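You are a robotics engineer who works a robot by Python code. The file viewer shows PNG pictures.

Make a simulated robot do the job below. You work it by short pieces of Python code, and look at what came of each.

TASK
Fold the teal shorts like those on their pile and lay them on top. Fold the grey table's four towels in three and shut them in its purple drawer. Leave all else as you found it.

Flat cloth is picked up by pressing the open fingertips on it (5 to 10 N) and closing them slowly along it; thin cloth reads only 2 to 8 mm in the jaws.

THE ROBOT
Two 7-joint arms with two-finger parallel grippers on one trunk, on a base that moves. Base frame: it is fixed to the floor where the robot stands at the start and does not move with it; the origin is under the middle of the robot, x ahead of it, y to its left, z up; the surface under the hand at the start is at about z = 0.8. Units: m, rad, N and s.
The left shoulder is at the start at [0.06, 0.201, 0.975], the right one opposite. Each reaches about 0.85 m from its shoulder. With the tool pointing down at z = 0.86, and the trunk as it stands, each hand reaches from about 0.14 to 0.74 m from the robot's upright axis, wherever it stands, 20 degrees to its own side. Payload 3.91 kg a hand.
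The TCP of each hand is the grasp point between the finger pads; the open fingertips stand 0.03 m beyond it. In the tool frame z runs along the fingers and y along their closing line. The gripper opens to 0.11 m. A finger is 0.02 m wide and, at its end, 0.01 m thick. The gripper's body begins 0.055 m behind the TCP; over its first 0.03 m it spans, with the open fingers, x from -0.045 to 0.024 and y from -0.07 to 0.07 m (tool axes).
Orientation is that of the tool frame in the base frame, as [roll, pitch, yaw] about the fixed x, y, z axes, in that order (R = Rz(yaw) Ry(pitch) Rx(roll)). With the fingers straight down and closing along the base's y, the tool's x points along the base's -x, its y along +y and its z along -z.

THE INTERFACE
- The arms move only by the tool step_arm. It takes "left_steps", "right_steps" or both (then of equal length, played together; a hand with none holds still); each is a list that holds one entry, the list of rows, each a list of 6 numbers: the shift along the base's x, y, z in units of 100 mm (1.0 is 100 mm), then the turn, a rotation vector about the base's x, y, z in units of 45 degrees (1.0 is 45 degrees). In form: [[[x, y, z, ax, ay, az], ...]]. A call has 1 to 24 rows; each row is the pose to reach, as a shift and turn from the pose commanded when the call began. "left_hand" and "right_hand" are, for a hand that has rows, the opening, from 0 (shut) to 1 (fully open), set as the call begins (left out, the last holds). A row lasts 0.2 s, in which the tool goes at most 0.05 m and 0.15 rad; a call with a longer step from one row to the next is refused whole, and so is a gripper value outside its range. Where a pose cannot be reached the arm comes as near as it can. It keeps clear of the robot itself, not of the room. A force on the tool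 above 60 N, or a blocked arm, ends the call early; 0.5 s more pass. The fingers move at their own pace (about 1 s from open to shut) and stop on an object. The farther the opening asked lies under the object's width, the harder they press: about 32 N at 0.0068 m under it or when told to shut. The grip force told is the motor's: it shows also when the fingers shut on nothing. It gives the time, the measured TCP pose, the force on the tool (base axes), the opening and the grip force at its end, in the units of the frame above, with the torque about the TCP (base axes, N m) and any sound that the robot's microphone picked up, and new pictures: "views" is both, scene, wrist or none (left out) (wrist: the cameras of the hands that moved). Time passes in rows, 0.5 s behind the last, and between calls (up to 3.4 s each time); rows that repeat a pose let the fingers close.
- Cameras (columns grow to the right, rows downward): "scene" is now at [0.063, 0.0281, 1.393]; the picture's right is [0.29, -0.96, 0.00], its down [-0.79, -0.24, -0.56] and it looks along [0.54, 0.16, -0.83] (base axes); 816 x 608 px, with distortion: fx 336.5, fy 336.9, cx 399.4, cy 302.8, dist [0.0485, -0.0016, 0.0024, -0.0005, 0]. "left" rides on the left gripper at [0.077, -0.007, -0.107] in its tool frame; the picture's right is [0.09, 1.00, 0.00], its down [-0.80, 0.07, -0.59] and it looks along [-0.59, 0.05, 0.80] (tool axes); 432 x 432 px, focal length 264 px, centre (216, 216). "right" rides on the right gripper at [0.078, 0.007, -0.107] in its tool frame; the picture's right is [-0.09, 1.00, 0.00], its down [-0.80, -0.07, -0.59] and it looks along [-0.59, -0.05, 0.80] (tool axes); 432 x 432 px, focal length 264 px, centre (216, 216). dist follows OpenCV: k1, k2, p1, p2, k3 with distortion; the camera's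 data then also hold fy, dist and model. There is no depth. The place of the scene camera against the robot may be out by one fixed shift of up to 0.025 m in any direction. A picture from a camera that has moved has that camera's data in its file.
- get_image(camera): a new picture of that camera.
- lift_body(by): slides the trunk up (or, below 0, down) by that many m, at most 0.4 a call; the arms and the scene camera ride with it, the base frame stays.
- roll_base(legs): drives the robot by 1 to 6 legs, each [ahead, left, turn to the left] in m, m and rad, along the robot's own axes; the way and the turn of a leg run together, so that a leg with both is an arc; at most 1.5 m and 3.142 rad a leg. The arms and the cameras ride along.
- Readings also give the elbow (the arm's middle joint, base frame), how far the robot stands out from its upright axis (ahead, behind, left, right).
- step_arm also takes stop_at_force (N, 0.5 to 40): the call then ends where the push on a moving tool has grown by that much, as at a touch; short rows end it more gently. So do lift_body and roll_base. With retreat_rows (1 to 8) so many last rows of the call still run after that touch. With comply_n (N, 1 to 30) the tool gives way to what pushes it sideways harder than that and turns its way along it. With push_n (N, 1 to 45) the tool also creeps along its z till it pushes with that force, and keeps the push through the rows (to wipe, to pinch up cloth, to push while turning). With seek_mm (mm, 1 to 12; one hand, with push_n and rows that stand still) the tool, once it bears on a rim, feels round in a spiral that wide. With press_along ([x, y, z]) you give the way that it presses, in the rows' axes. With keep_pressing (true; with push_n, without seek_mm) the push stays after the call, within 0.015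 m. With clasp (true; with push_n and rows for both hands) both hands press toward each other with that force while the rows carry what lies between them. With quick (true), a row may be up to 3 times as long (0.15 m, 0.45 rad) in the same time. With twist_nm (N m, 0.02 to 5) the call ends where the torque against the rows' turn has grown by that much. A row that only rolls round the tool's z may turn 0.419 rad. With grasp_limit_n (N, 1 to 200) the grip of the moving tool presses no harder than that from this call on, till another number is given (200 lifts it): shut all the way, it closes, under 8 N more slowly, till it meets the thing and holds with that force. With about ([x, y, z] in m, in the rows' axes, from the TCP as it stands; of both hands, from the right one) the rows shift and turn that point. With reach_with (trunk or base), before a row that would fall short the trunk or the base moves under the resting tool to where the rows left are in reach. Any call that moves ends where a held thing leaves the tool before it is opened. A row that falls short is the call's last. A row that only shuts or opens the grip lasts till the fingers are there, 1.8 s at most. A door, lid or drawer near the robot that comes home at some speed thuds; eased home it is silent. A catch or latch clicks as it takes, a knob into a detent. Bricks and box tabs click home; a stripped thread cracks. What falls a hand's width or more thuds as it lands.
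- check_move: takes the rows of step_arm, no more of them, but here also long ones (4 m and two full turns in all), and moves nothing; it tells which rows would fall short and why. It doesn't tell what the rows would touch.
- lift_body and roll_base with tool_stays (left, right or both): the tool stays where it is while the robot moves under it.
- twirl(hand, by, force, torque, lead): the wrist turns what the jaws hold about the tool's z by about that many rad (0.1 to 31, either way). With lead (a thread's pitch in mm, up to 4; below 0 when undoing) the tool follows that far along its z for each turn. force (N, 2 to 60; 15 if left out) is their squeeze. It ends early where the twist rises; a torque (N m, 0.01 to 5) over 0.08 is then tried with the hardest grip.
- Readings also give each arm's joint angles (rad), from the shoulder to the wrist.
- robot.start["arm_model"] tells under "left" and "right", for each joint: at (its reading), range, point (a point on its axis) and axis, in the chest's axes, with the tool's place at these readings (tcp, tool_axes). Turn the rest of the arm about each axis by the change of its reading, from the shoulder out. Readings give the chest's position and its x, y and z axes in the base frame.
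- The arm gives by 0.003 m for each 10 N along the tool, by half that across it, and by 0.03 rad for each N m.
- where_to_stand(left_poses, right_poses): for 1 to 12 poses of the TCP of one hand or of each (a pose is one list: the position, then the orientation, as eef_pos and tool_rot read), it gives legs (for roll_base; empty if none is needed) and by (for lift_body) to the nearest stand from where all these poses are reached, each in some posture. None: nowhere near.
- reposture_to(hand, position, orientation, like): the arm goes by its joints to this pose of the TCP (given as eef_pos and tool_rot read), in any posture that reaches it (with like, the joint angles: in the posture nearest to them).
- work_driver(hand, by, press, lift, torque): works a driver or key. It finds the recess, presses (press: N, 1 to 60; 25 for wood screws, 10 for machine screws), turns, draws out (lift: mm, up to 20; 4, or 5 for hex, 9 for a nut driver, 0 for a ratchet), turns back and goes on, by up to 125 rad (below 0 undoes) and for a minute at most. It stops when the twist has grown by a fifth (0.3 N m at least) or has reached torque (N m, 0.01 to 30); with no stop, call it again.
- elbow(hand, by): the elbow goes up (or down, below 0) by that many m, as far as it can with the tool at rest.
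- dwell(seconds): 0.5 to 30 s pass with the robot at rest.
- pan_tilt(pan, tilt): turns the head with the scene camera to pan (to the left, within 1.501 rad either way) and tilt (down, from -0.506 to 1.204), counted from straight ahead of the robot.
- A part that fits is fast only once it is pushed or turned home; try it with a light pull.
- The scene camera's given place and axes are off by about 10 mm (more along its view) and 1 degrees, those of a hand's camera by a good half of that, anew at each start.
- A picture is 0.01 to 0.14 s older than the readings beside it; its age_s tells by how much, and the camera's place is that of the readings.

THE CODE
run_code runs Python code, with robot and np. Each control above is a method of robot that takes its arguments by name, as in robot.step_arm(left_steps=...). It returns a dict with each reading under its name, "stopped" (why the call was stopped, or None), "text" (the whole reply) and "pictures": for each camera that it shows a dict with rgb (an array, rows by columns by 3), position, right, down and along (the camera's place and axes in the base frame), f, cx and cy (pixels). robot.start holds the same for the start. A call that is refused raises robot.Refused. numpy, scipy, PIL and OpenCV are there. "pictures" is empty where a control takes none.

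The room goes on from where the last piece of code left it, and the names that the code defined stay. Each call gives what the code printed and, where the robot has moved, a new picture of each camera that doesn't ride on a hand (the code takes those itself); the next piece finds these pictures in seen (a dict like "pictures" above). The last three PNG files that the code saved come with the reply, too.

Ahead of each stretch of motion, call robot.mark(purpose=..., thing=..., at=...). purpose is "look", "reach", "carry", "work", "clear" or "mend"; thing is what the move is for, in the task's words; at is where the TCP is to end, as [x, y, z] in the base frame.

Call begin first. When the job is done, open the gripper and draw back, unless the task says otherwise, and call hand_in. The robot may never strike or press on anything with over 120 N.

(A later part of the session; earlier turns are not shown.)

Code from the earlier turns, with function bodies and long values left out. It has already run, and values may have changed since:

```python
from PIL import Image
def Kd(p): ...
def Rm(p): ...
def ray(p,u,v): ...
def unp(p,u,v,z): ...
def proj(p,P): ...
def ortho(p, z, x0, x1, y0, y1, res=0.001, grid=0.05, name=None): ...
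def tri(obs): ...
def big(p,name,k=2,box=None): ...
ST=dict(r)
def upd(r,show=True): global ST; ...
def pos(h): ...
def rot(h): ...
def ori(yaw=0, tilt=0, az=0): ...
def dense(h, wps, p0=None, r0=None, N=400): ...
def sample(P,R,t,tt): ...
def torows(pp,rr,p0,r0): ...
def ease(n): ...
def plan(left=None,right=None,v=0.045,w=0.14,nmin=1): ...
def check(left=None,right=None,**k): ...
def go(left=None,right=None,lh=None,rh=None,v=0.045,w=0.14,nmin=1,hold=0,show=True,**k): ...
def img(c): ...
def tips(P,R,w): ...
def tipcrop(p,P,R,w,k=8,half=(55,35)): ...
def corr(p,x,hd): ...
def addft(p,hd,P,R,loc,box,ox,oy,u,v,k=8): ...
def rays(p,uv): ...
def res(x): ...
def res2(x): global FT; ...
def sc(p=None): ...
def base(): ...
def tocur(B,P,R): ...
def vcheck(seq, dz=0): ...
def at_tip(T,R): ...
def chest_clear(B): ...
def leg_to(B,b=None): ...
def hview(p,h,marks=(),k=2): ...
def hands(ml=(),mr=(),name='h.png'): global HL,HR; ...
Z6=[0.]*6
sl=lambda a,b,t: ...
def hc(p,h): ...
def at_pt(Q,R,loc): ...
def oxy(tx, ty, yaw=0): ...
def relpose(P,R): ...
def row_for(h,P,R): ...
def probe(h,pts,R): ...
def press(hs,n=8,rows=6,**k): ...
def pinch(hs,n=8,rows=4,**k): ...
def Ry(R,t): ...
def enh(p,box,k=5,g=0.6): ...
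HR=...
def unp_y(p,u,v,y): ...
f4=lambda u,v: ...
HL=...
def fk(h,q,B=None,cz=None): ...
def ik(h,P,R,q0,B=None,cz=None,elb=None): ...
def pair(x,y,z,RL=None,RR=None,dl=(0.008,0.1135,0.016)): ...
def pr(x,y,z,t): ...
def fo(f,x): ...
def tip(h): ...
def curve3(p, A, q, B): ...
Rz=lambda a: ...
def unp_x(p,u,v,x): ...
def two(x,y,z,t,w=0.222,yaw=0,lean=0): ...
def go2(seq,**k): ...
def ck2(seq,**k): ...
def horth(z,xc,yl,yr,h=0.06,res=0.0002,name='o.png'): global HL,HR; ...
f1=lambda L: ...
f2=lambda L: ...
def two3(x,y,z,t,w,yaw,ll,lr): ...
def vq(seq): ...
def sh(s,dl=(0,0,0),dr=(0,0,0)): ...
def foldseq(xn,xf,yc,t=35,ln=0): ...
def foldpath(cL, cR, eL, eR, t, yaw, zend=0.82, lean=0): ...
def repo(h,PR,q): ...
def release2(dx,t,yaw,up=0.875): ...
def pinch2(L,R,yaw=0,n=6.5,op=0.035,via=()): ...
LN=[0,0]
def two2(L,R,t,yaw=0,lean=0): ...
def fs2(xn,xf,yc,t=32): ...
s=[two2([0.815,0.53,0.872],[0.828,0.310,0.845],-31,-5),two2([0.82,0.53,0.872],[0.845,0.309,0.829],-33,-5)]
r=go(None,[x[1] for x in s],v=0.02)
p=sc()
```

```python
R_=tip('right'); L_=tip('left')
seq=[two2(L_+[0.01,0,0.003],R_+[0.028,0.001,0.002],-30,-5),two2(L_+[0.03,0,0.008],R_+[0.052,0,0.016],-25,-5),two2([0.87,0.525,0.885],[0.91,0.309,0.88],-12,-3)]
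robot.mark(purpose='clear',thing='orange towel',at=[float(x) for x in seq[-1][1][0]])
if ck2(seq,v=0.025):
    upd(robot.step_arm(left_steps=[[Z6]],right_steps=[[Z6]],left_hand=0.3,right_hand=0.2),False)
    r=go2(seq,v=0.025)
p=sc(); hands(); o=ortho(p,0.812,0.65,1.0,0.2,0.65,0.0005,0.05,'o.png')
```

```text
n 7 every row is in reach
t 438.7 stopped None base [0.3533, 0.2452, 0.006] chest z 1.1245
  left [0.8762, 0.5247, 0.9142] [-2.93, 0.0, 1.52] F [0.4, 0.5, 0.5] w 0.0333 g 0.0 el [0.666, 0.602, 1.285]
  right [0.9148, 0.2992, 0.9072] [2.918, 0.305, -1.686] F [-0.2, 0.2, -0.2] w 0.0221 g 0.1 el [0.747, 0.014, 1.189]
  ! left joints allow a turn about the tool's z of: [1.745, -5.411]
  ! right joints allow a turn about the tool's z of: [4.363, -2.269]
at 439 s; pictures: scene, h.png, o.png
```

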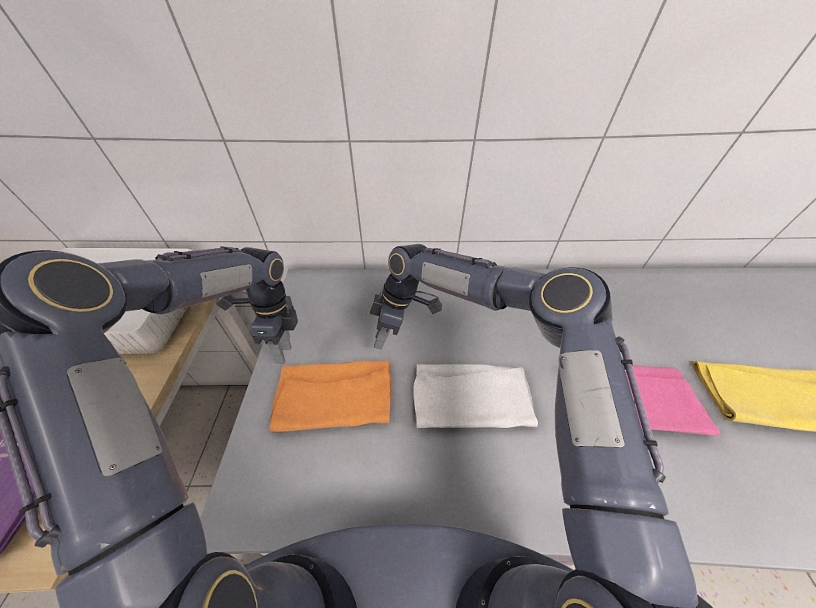

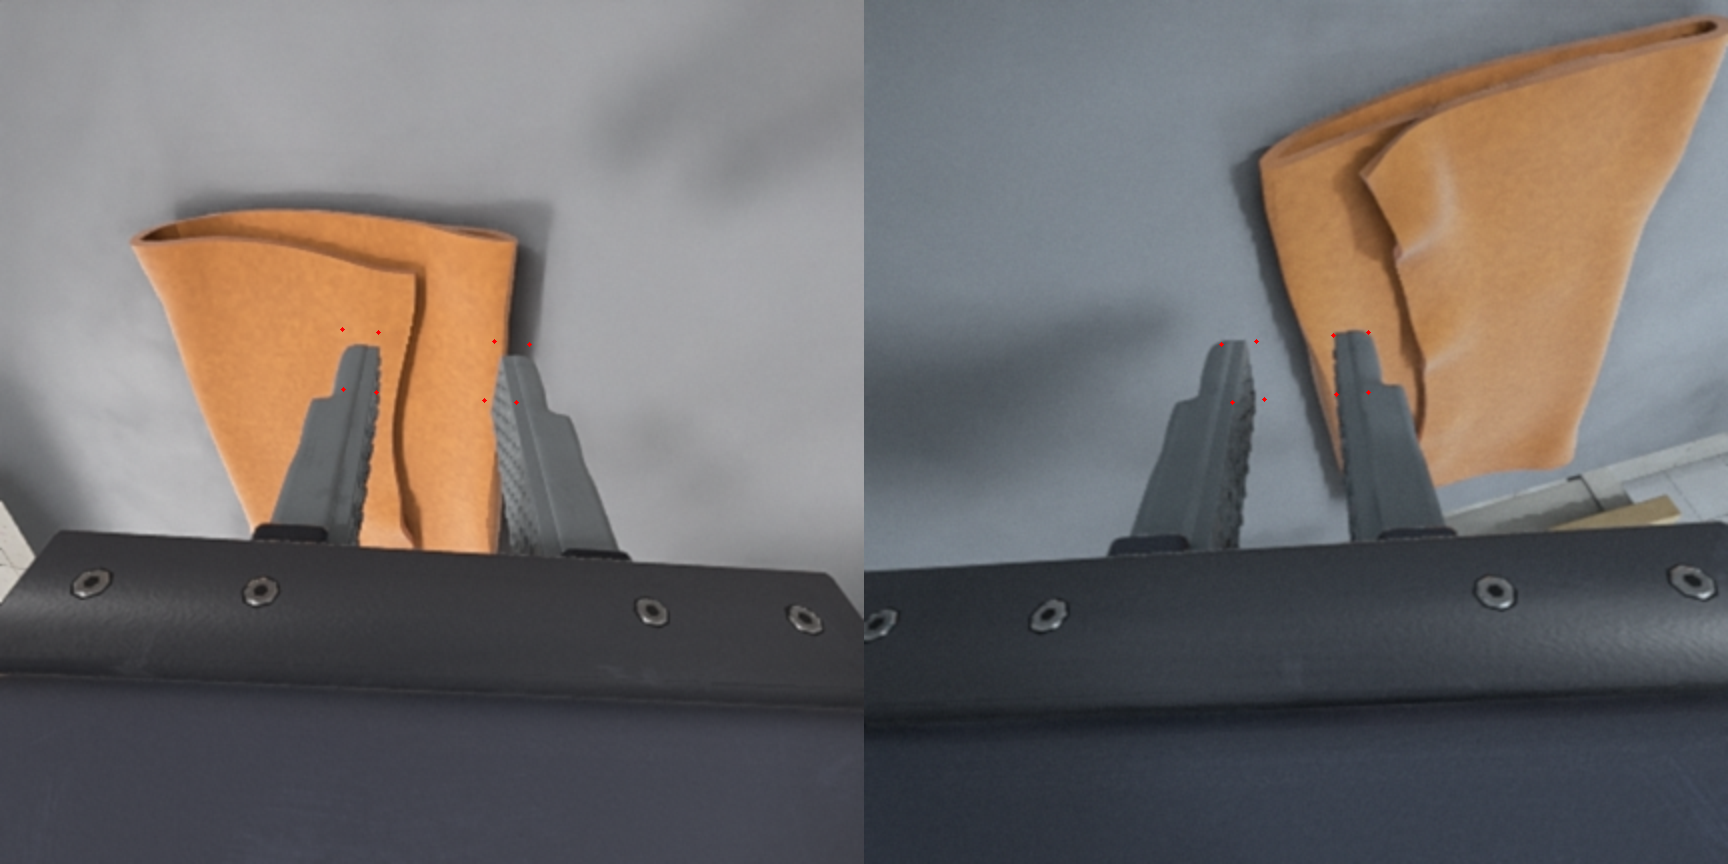

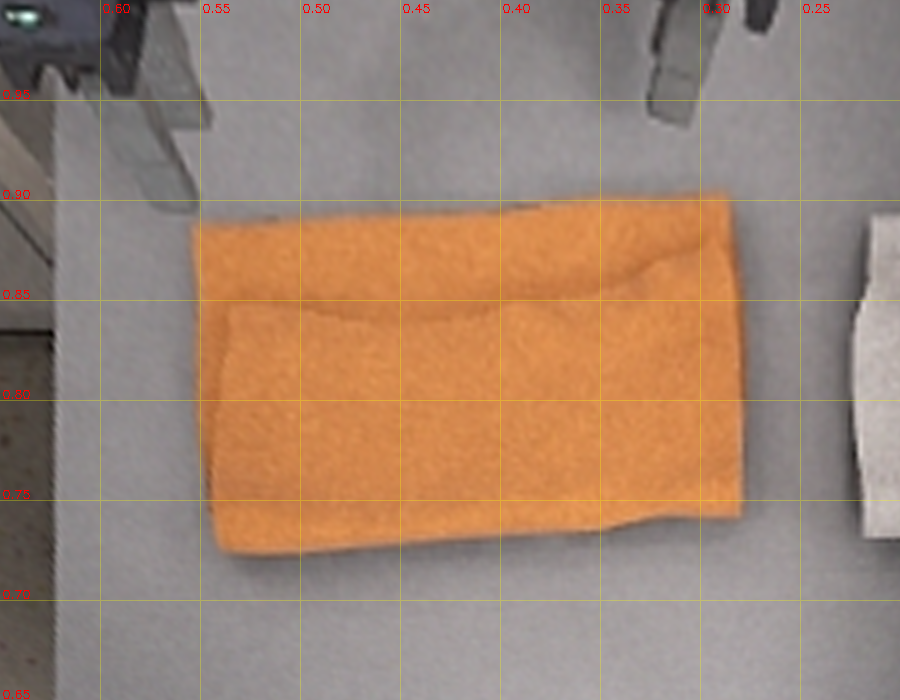

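```python
hands()
Image.fromarray(np.hstack([ortho(hc(HL,'left'),0.813,0.70,0.92,0.42,0.58,0.00025,0.01),ortho(hc(HR,'right'),0.813,0.70,0.92,0.26,0.42,0.00025,0.01)])).save('s2.png')
p=sc()
print(tri([(hc(HL,'left'),207,136),(p,)+tuple(proj(p,[0.847,0.535,0.812])[0])]))
print(tri([(hc(HR,'right'),(1365-864)/2,88),(p,)+tuple(proj(p,[0.879,0.295,0.812])[0])]))
```

```text
(array([0.84558042, 0.53310502, 0.81550107]), [array([-0.6, -0.8]), array([ 0.3, -0.2])])
(array([0.86881238, 0.29150629, 0.82560859]), [array([-1.5,  4.9]), array([1. , 0.7])])
at 439 s; pictures: h.png, s2.png
```

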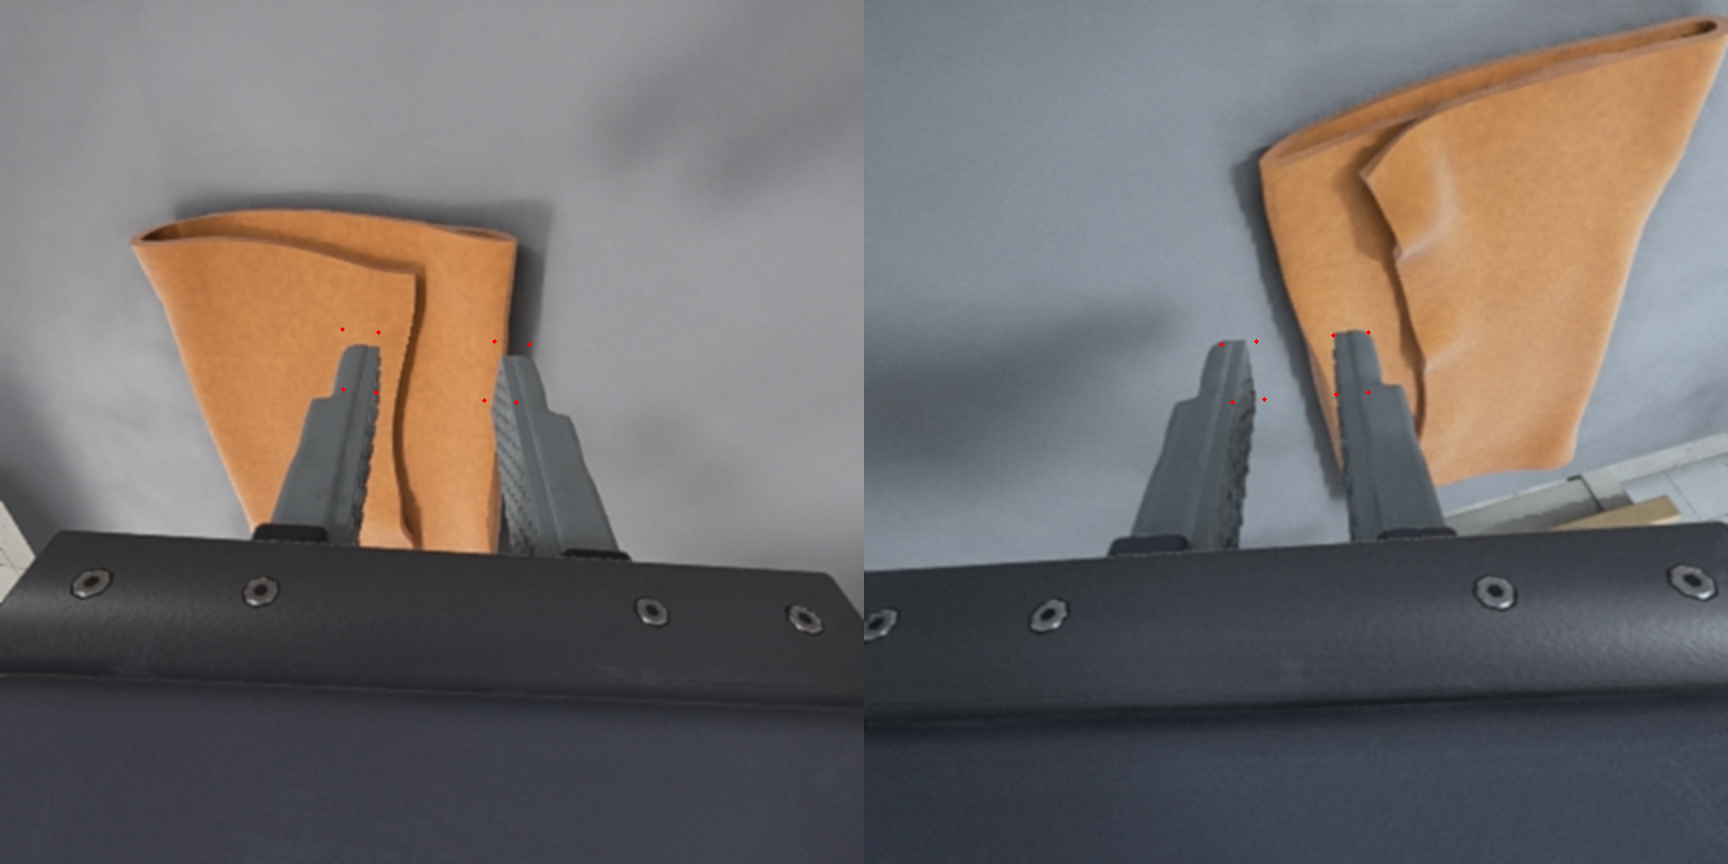

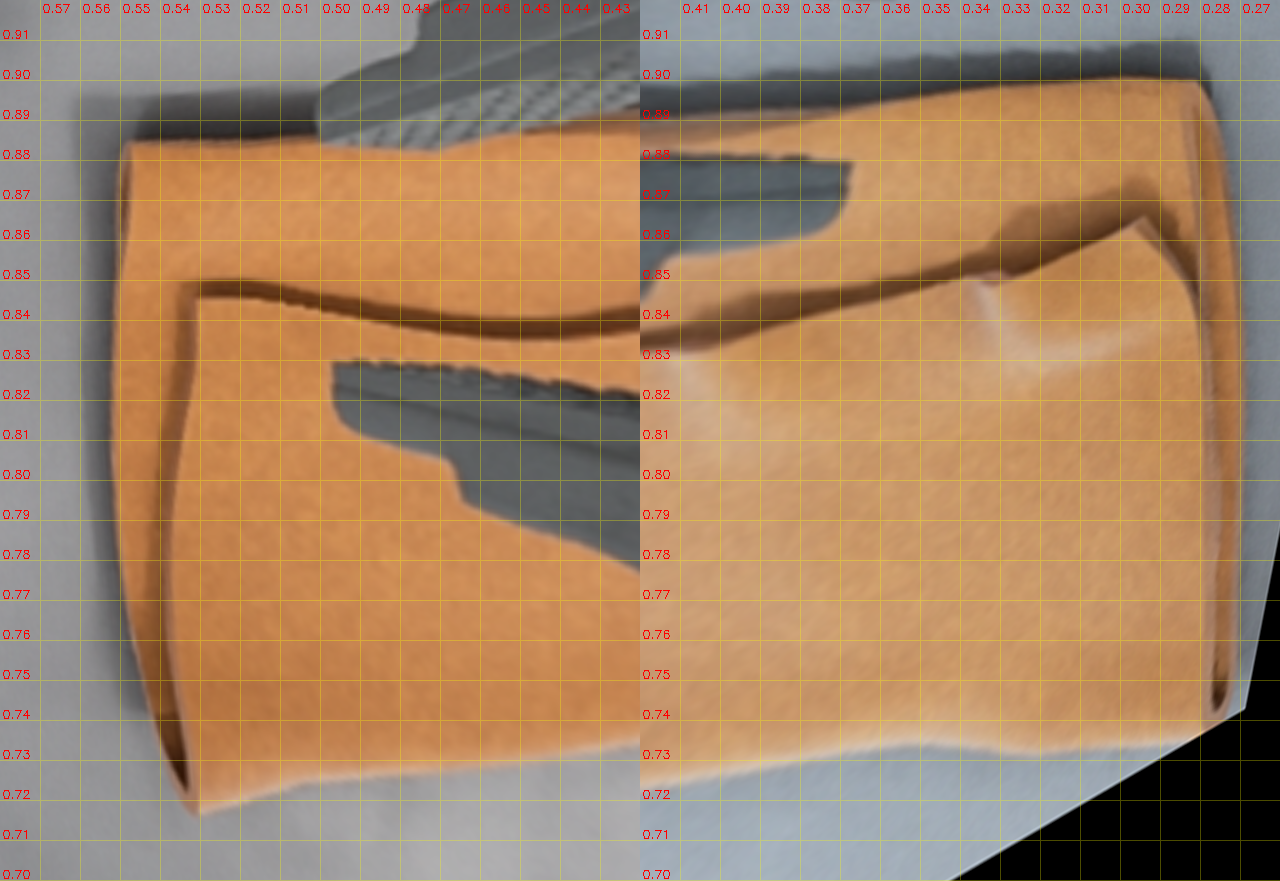

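```python
LN[:]=0,0
s=[two2([0.835,0.513,0.845],[0.845,0.342,0.845],-2,1),two2([0.8315,0.512,0.819],[0.8365,0.345,0.819],0,1.5)]
robot.mark(purpose='mend',thing='orange towel',at=[0.8365,0.345,0.84])
if ck2(s):
    go2(s,v=0.035,show=False,lh=0.035/0.11,rh=0.035/0.11); press(['left','right'],4,4)
    hands(name='h0.png')
    r=pinch(['left','right'],4,2)
    hands(); p=sc(); o=ortho(p,0.812,0.65,1.0,0.2,0.65,0.0005,0.05,'o.png')
```

```text
n 5 every row is in reach
t 441.3 stopped None base [0.3532, 0.2452, 0.006] chest z 1.1245
  left [0.8314, 0.5126, 0.8459] [3.14, -0.002, 1.597] F [0.3, 0.3, 0.5] w 0.0333 g 0.0 el [0.656, 0.607, 1.294]
  right [0.8362, 0.3451, 0.8434] [-3.142, 0.005, -1.546] F [-0.1, 0.3, 0.6] w 0.0352 g 0.0 el [0.735, 0.1, 1.219]
  ! left joints allow a turn about the tool's z of: [2.094, -5.585]
  ! right joints allow a turn about the tool's z of: [4.538, -2.618]
t 444.0 stopped None base [0.3533, 0.2452, 0.006] chest z 1.1246
  left [0.8306, 0.5122, 0.841] [3.135, 0.002, 1.597] F [0.2, 1.0, 3.3] w 0.0 g 24.9 el [0.658, 0.607, 1.292]
  right [0.8361, 0.3456, 0.8406] [-3.14, 0.002, -1.546] F [-1.8, 0.3, 3.8] w 0.0045 g 32.1 el [0.735, 0.103, 1.218]
  ! left joints allow a turn about the tool's z of: [2.094, -5.585]
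  ! right joints allow a turn about the tool's z of: [4.538, -2.618]
at 444 s; pictures: scene, h0.png, h.png, o.png
```

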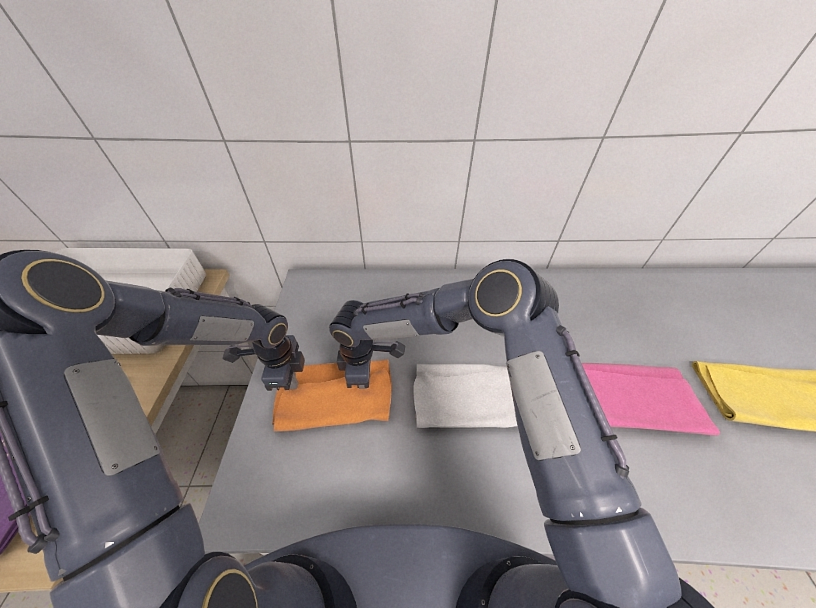

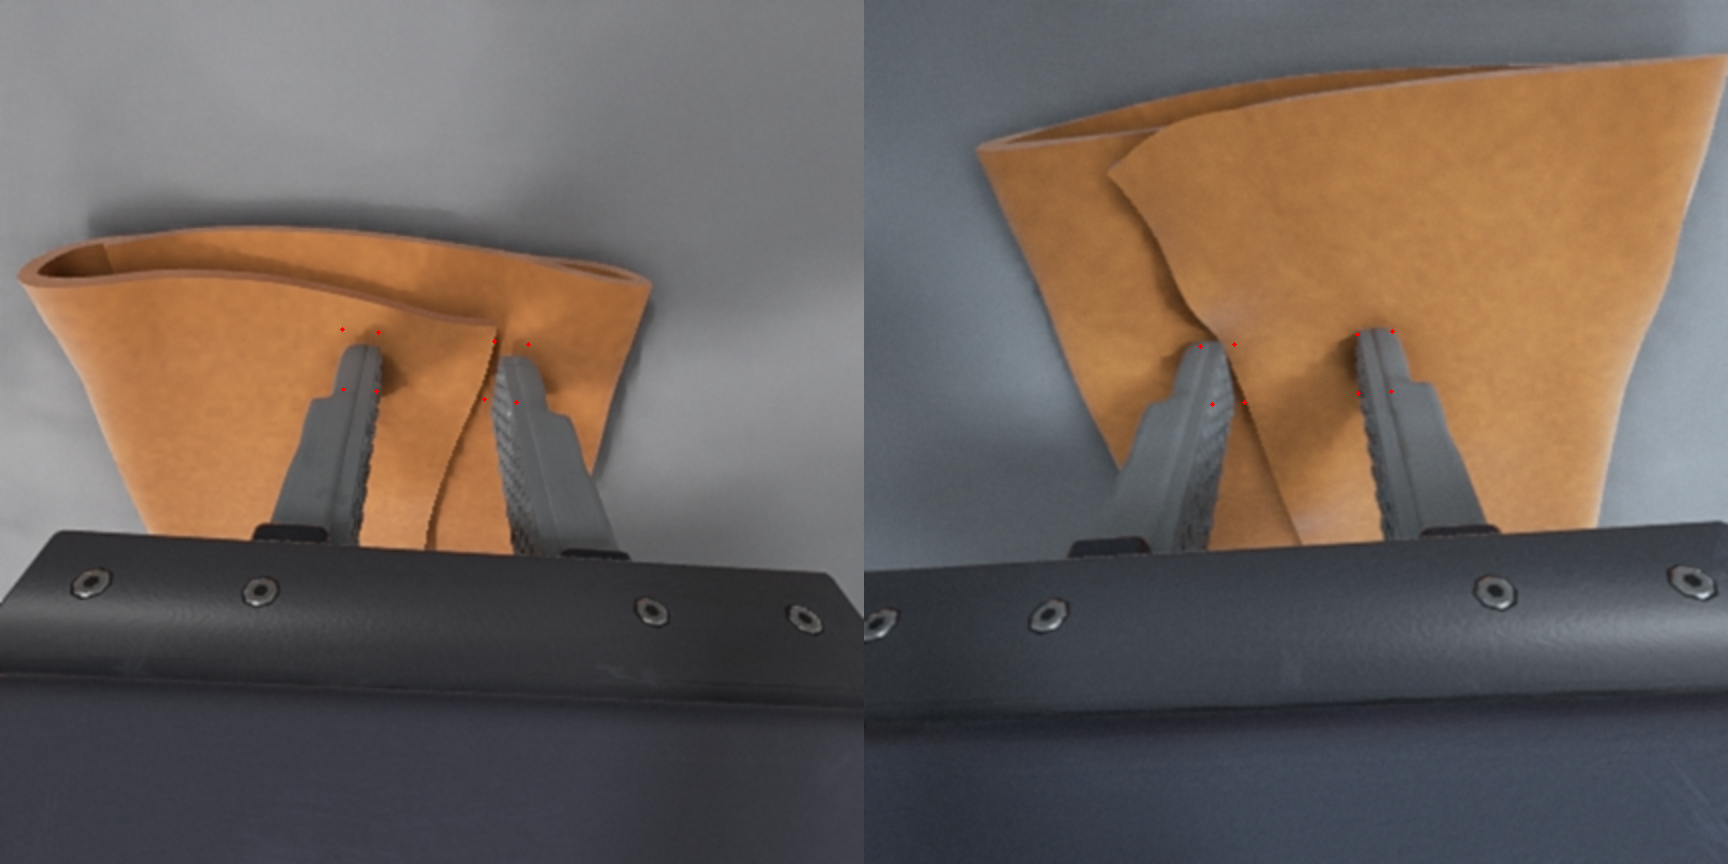

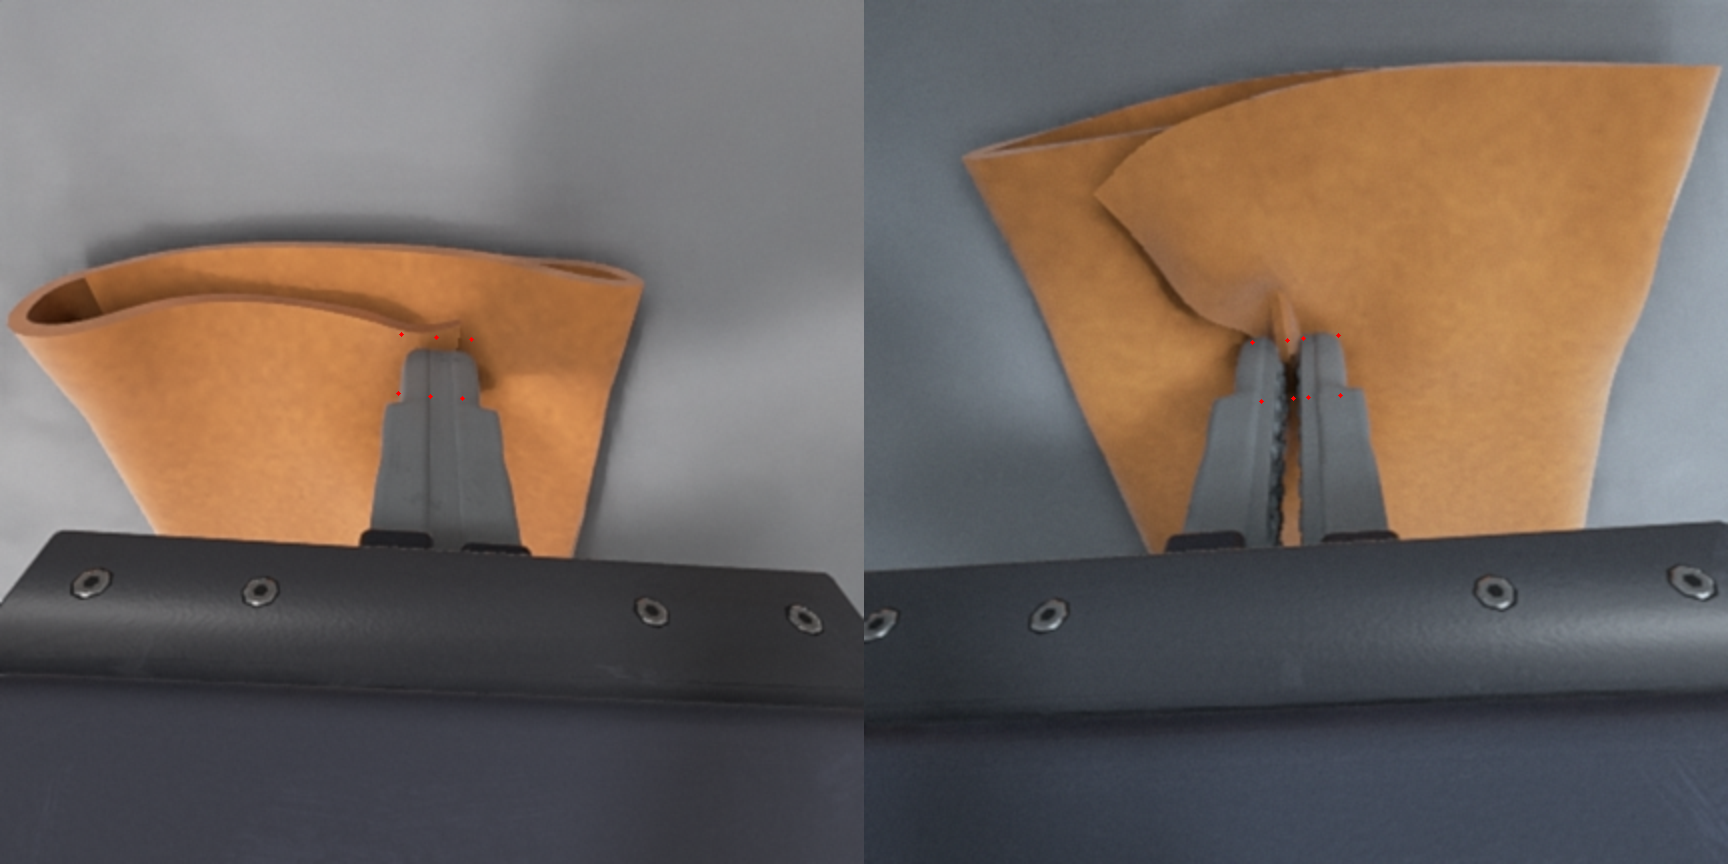

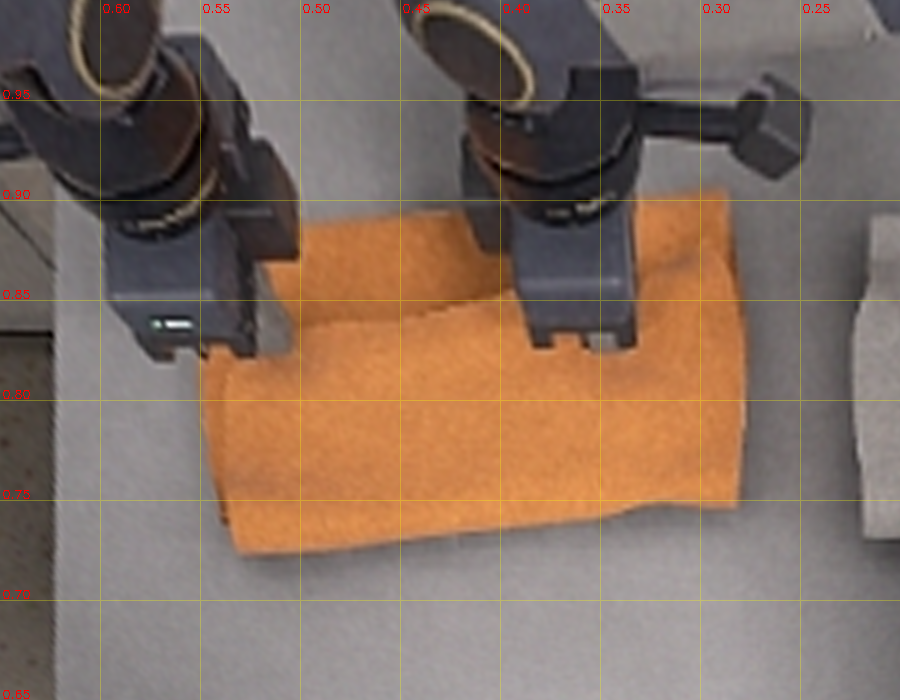

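```python
print(unp(hc(HL,'left'),230,163,0.812))
L1=two2([0.828,0.512,0.823],[0,0,0],0,0)[0]; L2=two2([0.8215,0.510,0.8165],[0,0,0],0,-3)[0]
r=go([L1],None,v=0.02,show=False)
r=go([L2],None,v=0.004,nmin=3,lh=0.036/0.11,show=False)
r=press(['left'],5,6); hands(name='h0.png')
```

```text
[0.83558064 0.5295997  0.812     ]
t 448.0 stopped None base [0.3533, 0.2452, 0.006] chest z 1.1246
  left [0.8214, 0.5099, 0.842] [3.138, 0.002, 1.517] F [1.2, 0.7, 2.9] w 0.0358 g 0.1 el [0.655, 0.608, 1.295]
  right [0.8362, 0.3456, 0.8406] [-3.14, 0.002, -1.546] F [-1.6, 0.2, 3.7] w 0.0045 g 31.9 el [0.735, 0.102, 1.218]
  ! left joints allow a turn about the tool's z of: [2.094, -5.585]
at 448 s; pictures: scene, h0.png
```

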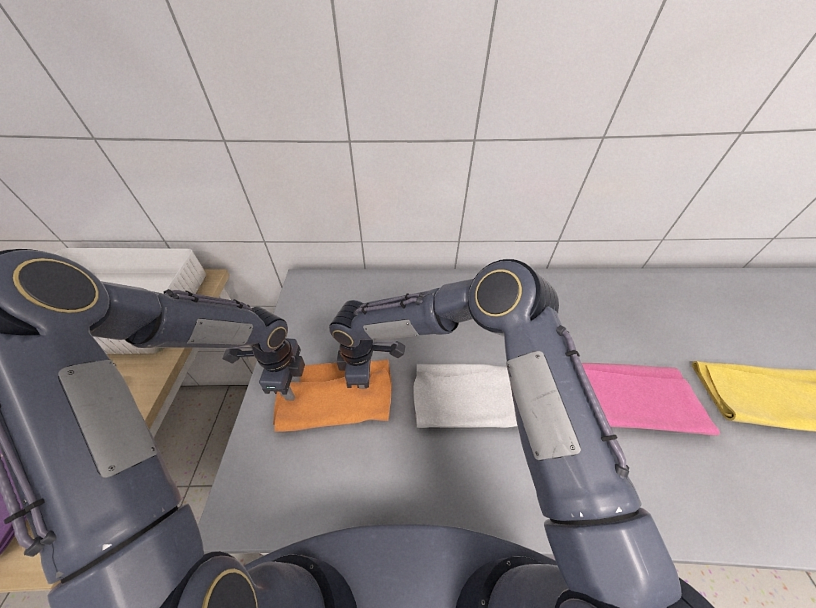

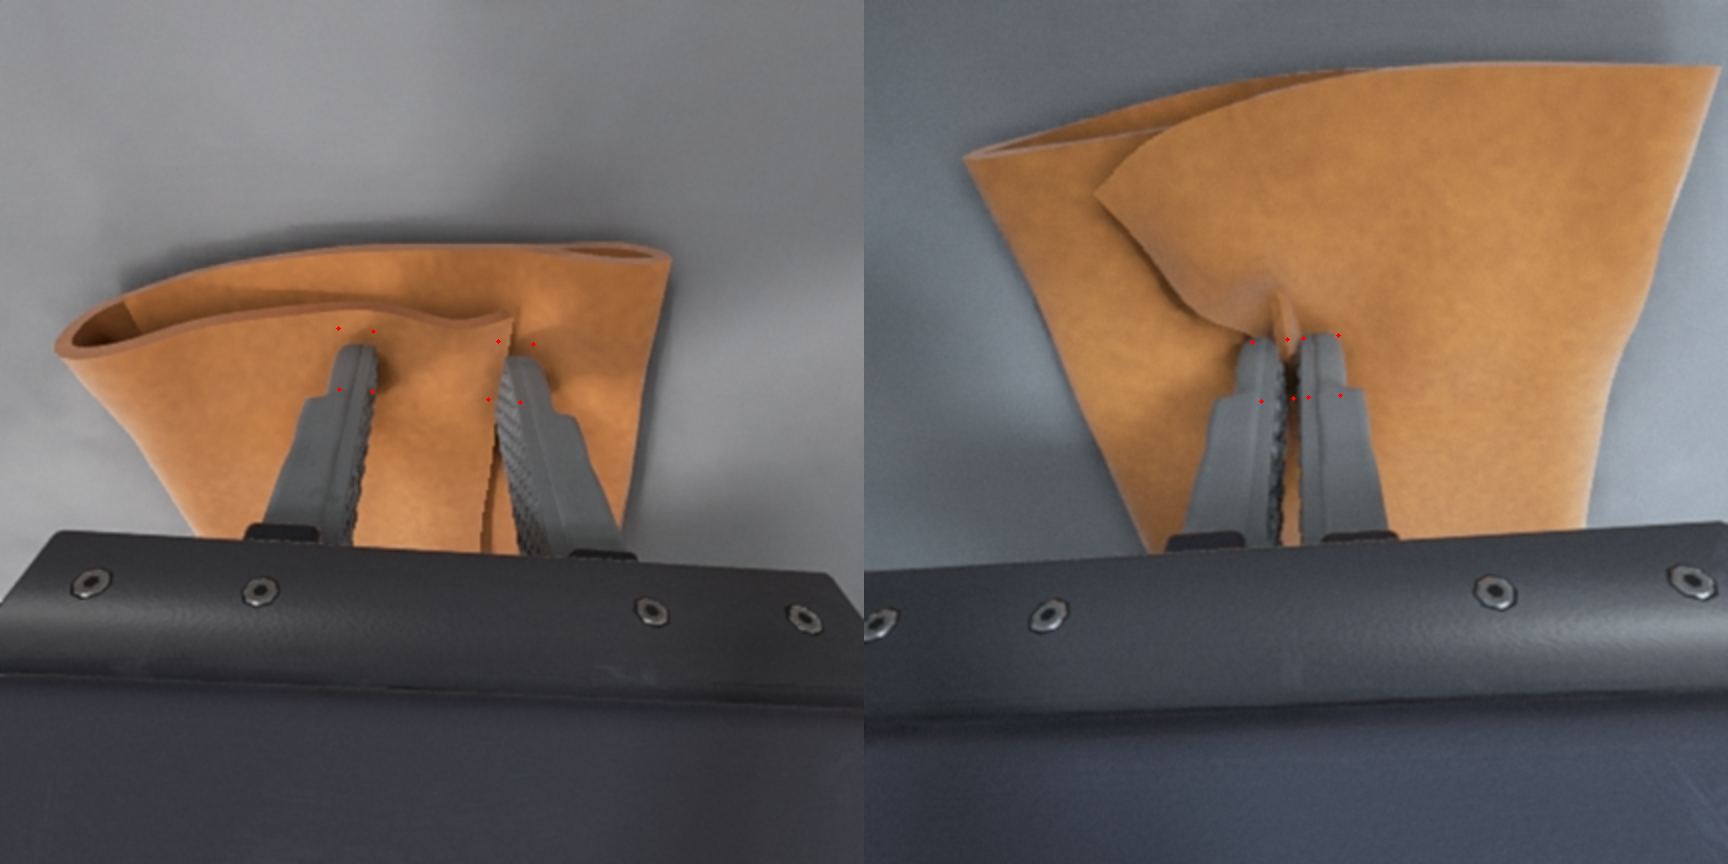

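```python
r=pinch(['left'],5,2); hands(name='h0.png')
if ST['left_gripper_width']>0.002:
    L_,R_=tip('left'),tip('right')
    s=[(at_tip(L_+[-0.012,0,0.04],rot('left')),at_tip(R_+[-0.014,0,0.04],rot('right')))]
    r=go2(s,v=0.02)
hands(); p=sc()
```

```text
t 453.4 stopped None base [0.3533, 0.2452, 0.006] chest z 1.1245
  left [0.8216, 0.5104, 0.8407] [-3.138, 0.003, 1.518] F [0.1, 1.1, 4.8] w 0.0058 g 7.2 el [0.656, 0.609, 1.293]
  right [0.8362, 0.3457, 0.8406] [-3.14, 0.002, -1.546] F [-1.5, 0.3, 3.7] w 0.0045 g 31.9 el [0.735, 0.103, 1.218]
  ! left joints allow a turn about the tool's z of: [2.094, -5.585]
t 454.6 stopped None base [0.3533, 0.2452, 0.006] chest z 1.1245
  left [0.8098, 0.5102, 0.8792] [-3.138, 0.005, 1.517] F [0.2, 0.3, 0.5] w 0.0054 g 7.2 el [0.631, 0.611, 1.322]
  right [0.8226, 0.346, 0.8791] [-3.138, 0.0, -1.546] F [-0.5, 0.1, -0.2] w 0.0045 g 31.7 el [0.726, 0.095, 1.248]
  ! left joints allow a turn about the tool's z of: [2.094, -5.585]
  ! right joints allow a turn about the tool's z of: [4.538, -2.618]
at 455 s; pictures: scene, h0.png, h.png
```

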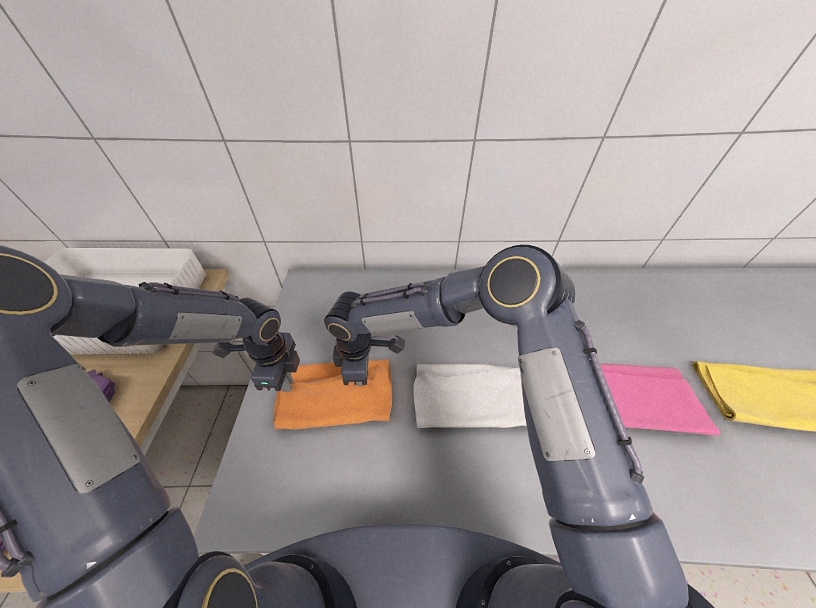

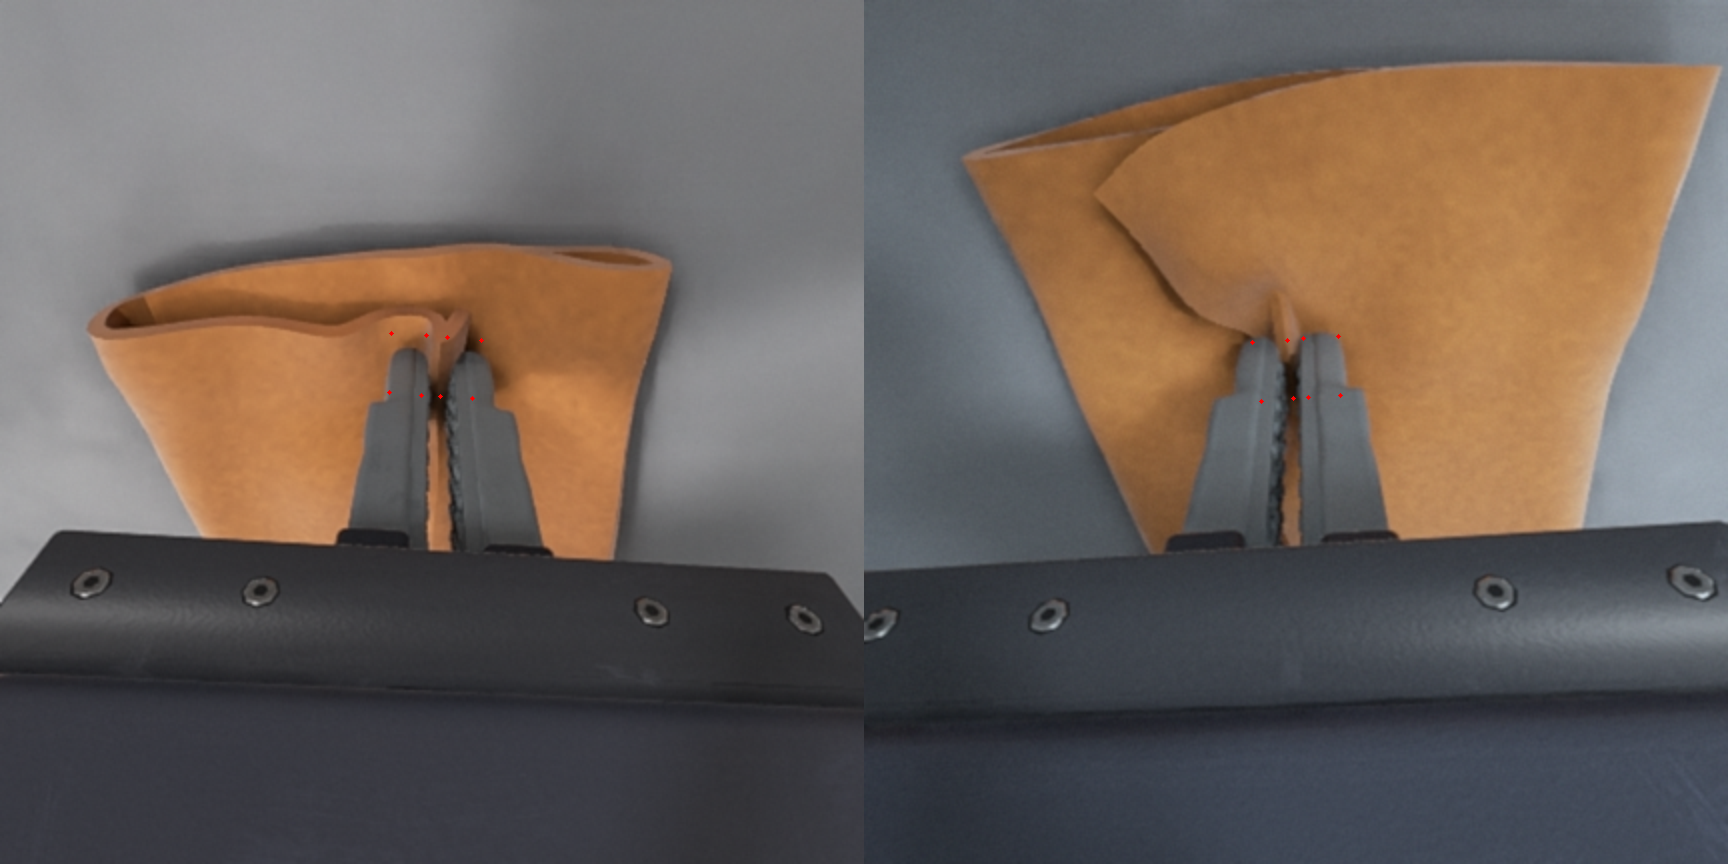

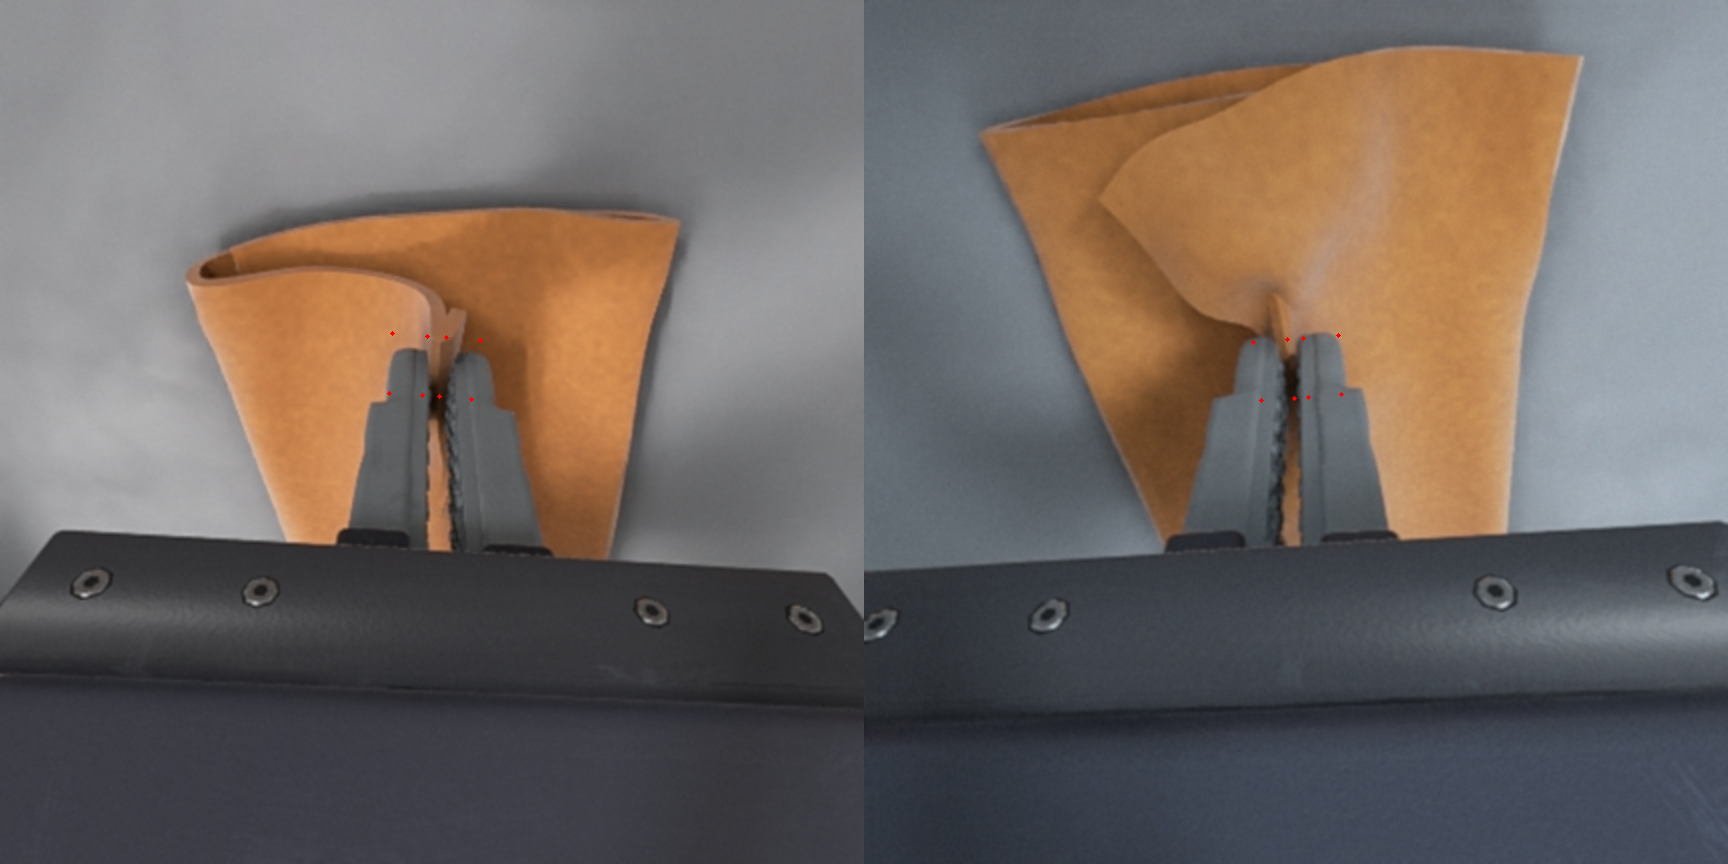

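```python
print(tip('left'), tip('right'), base())
hands()
```

```text
[0.80968431 0.51005601 0.84920057] [0.82270775 0.34600267 0.84910019] [0.3533 0.2452 0.006 ]
at 455 s; pictures: h.png
```

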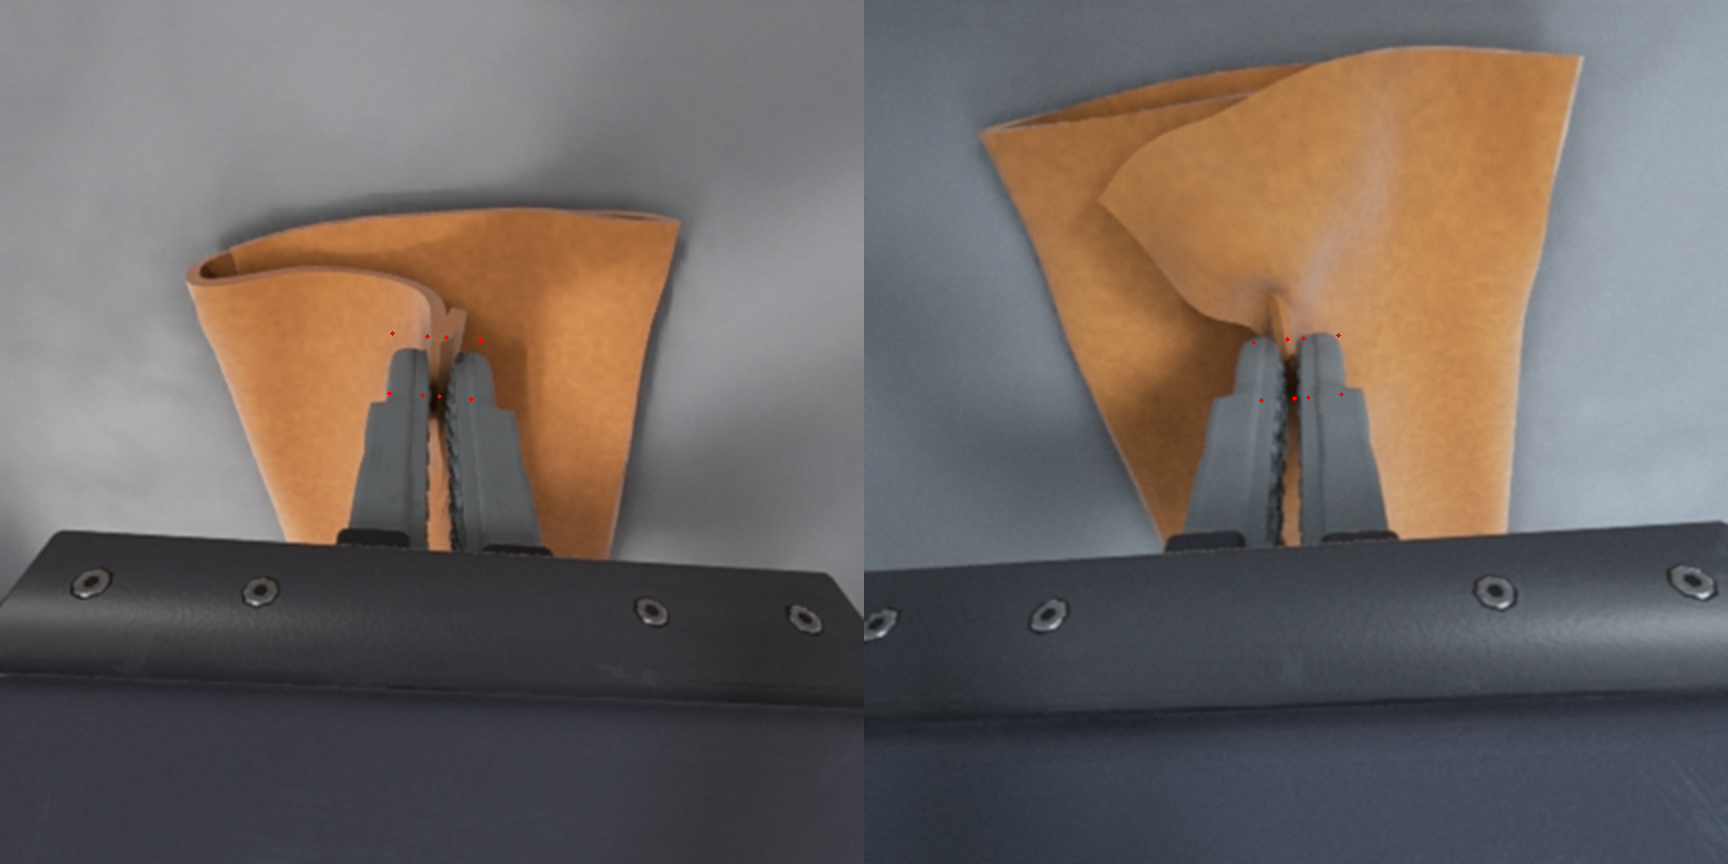

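```python
p=sc()
Image.fromarray(p['rgb']).resize((1632,1216),Image.BICUBIC).save('s.png')
ortho(p,0.812,0.6,1.0,0.15,0.65,0.0005,0.05,'o.png');
print({k:v for k,v in ST.items() if k not in('pictures','text')})
```

```text
{'stopped': None, 'time_s': 454.6, 'left_eef_pos': [0.8098, 0.5102, 0.8792], 'left_tool_rot': [-3.138, 0.005, 1.517], 'left_contact_force': [0.2, 0.3, 0.5], 'left_ft_torque': [-0.05, 0.01, 0.0], 'left_gripper_width': 0.0054, 'left_gripper_force': 7.2, 'left_joint angles': [0.382, 0.771, 0.264, 1.812, -0.873, 0.71, -1.112], 'left_elbow': [0.631, 0.611, 1.322], 'right_eef_pos': [0.8226, 0.346, 0.8791], 'right_tool_rot': [-3.138, 0.0, -1.546], 'right_contact_force': [-0.5, 0.1, -0.2], 'right_ft_torque': [0.02, -0.08, 0.02], 'right_gripper_width': 0.0045, 'right_gripper_force': 31.7, 'right_joint angles': [-0.286, 1.278, 0.492, 1.356, -0.97, 1.019, -0.38], 'right_elbow': [0.726, 0.095, 1.248], 'trunk travel left (down, up)': [-0.568, 0.022], 'robot x, y, heading': [0.3533, 0.2452, 0.006], 'stands out': [0.52, 0.29, 0.44, 0.29], 'chest position': [0.3575, 0.2431, 1.1245], 'chest axes': [[1.0, 0.0056, -0.0025], [-0.0056, 1.0, -0.001], [0.0025, 0.001, 1.0]], 'head pan, tilt': [0.0, 0.852], "left joints allow a turn about the tool's z of": [2.094, -5.585], "right joints allow a turn about the tool's z of": [4.538, -2.618], 'left_mean force': [0.15, 0.97, 4.82], 'right_mean force': [-1.45, 0.34, 3.65], 'left_still pressing with': 4, 'right_still pressing with': 4, 'stopped in row 11 (left hand)': 'the held thing left the tool; the commanded pose is now the measured one'}
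at 455 s; pictures: s.png, o.png
```

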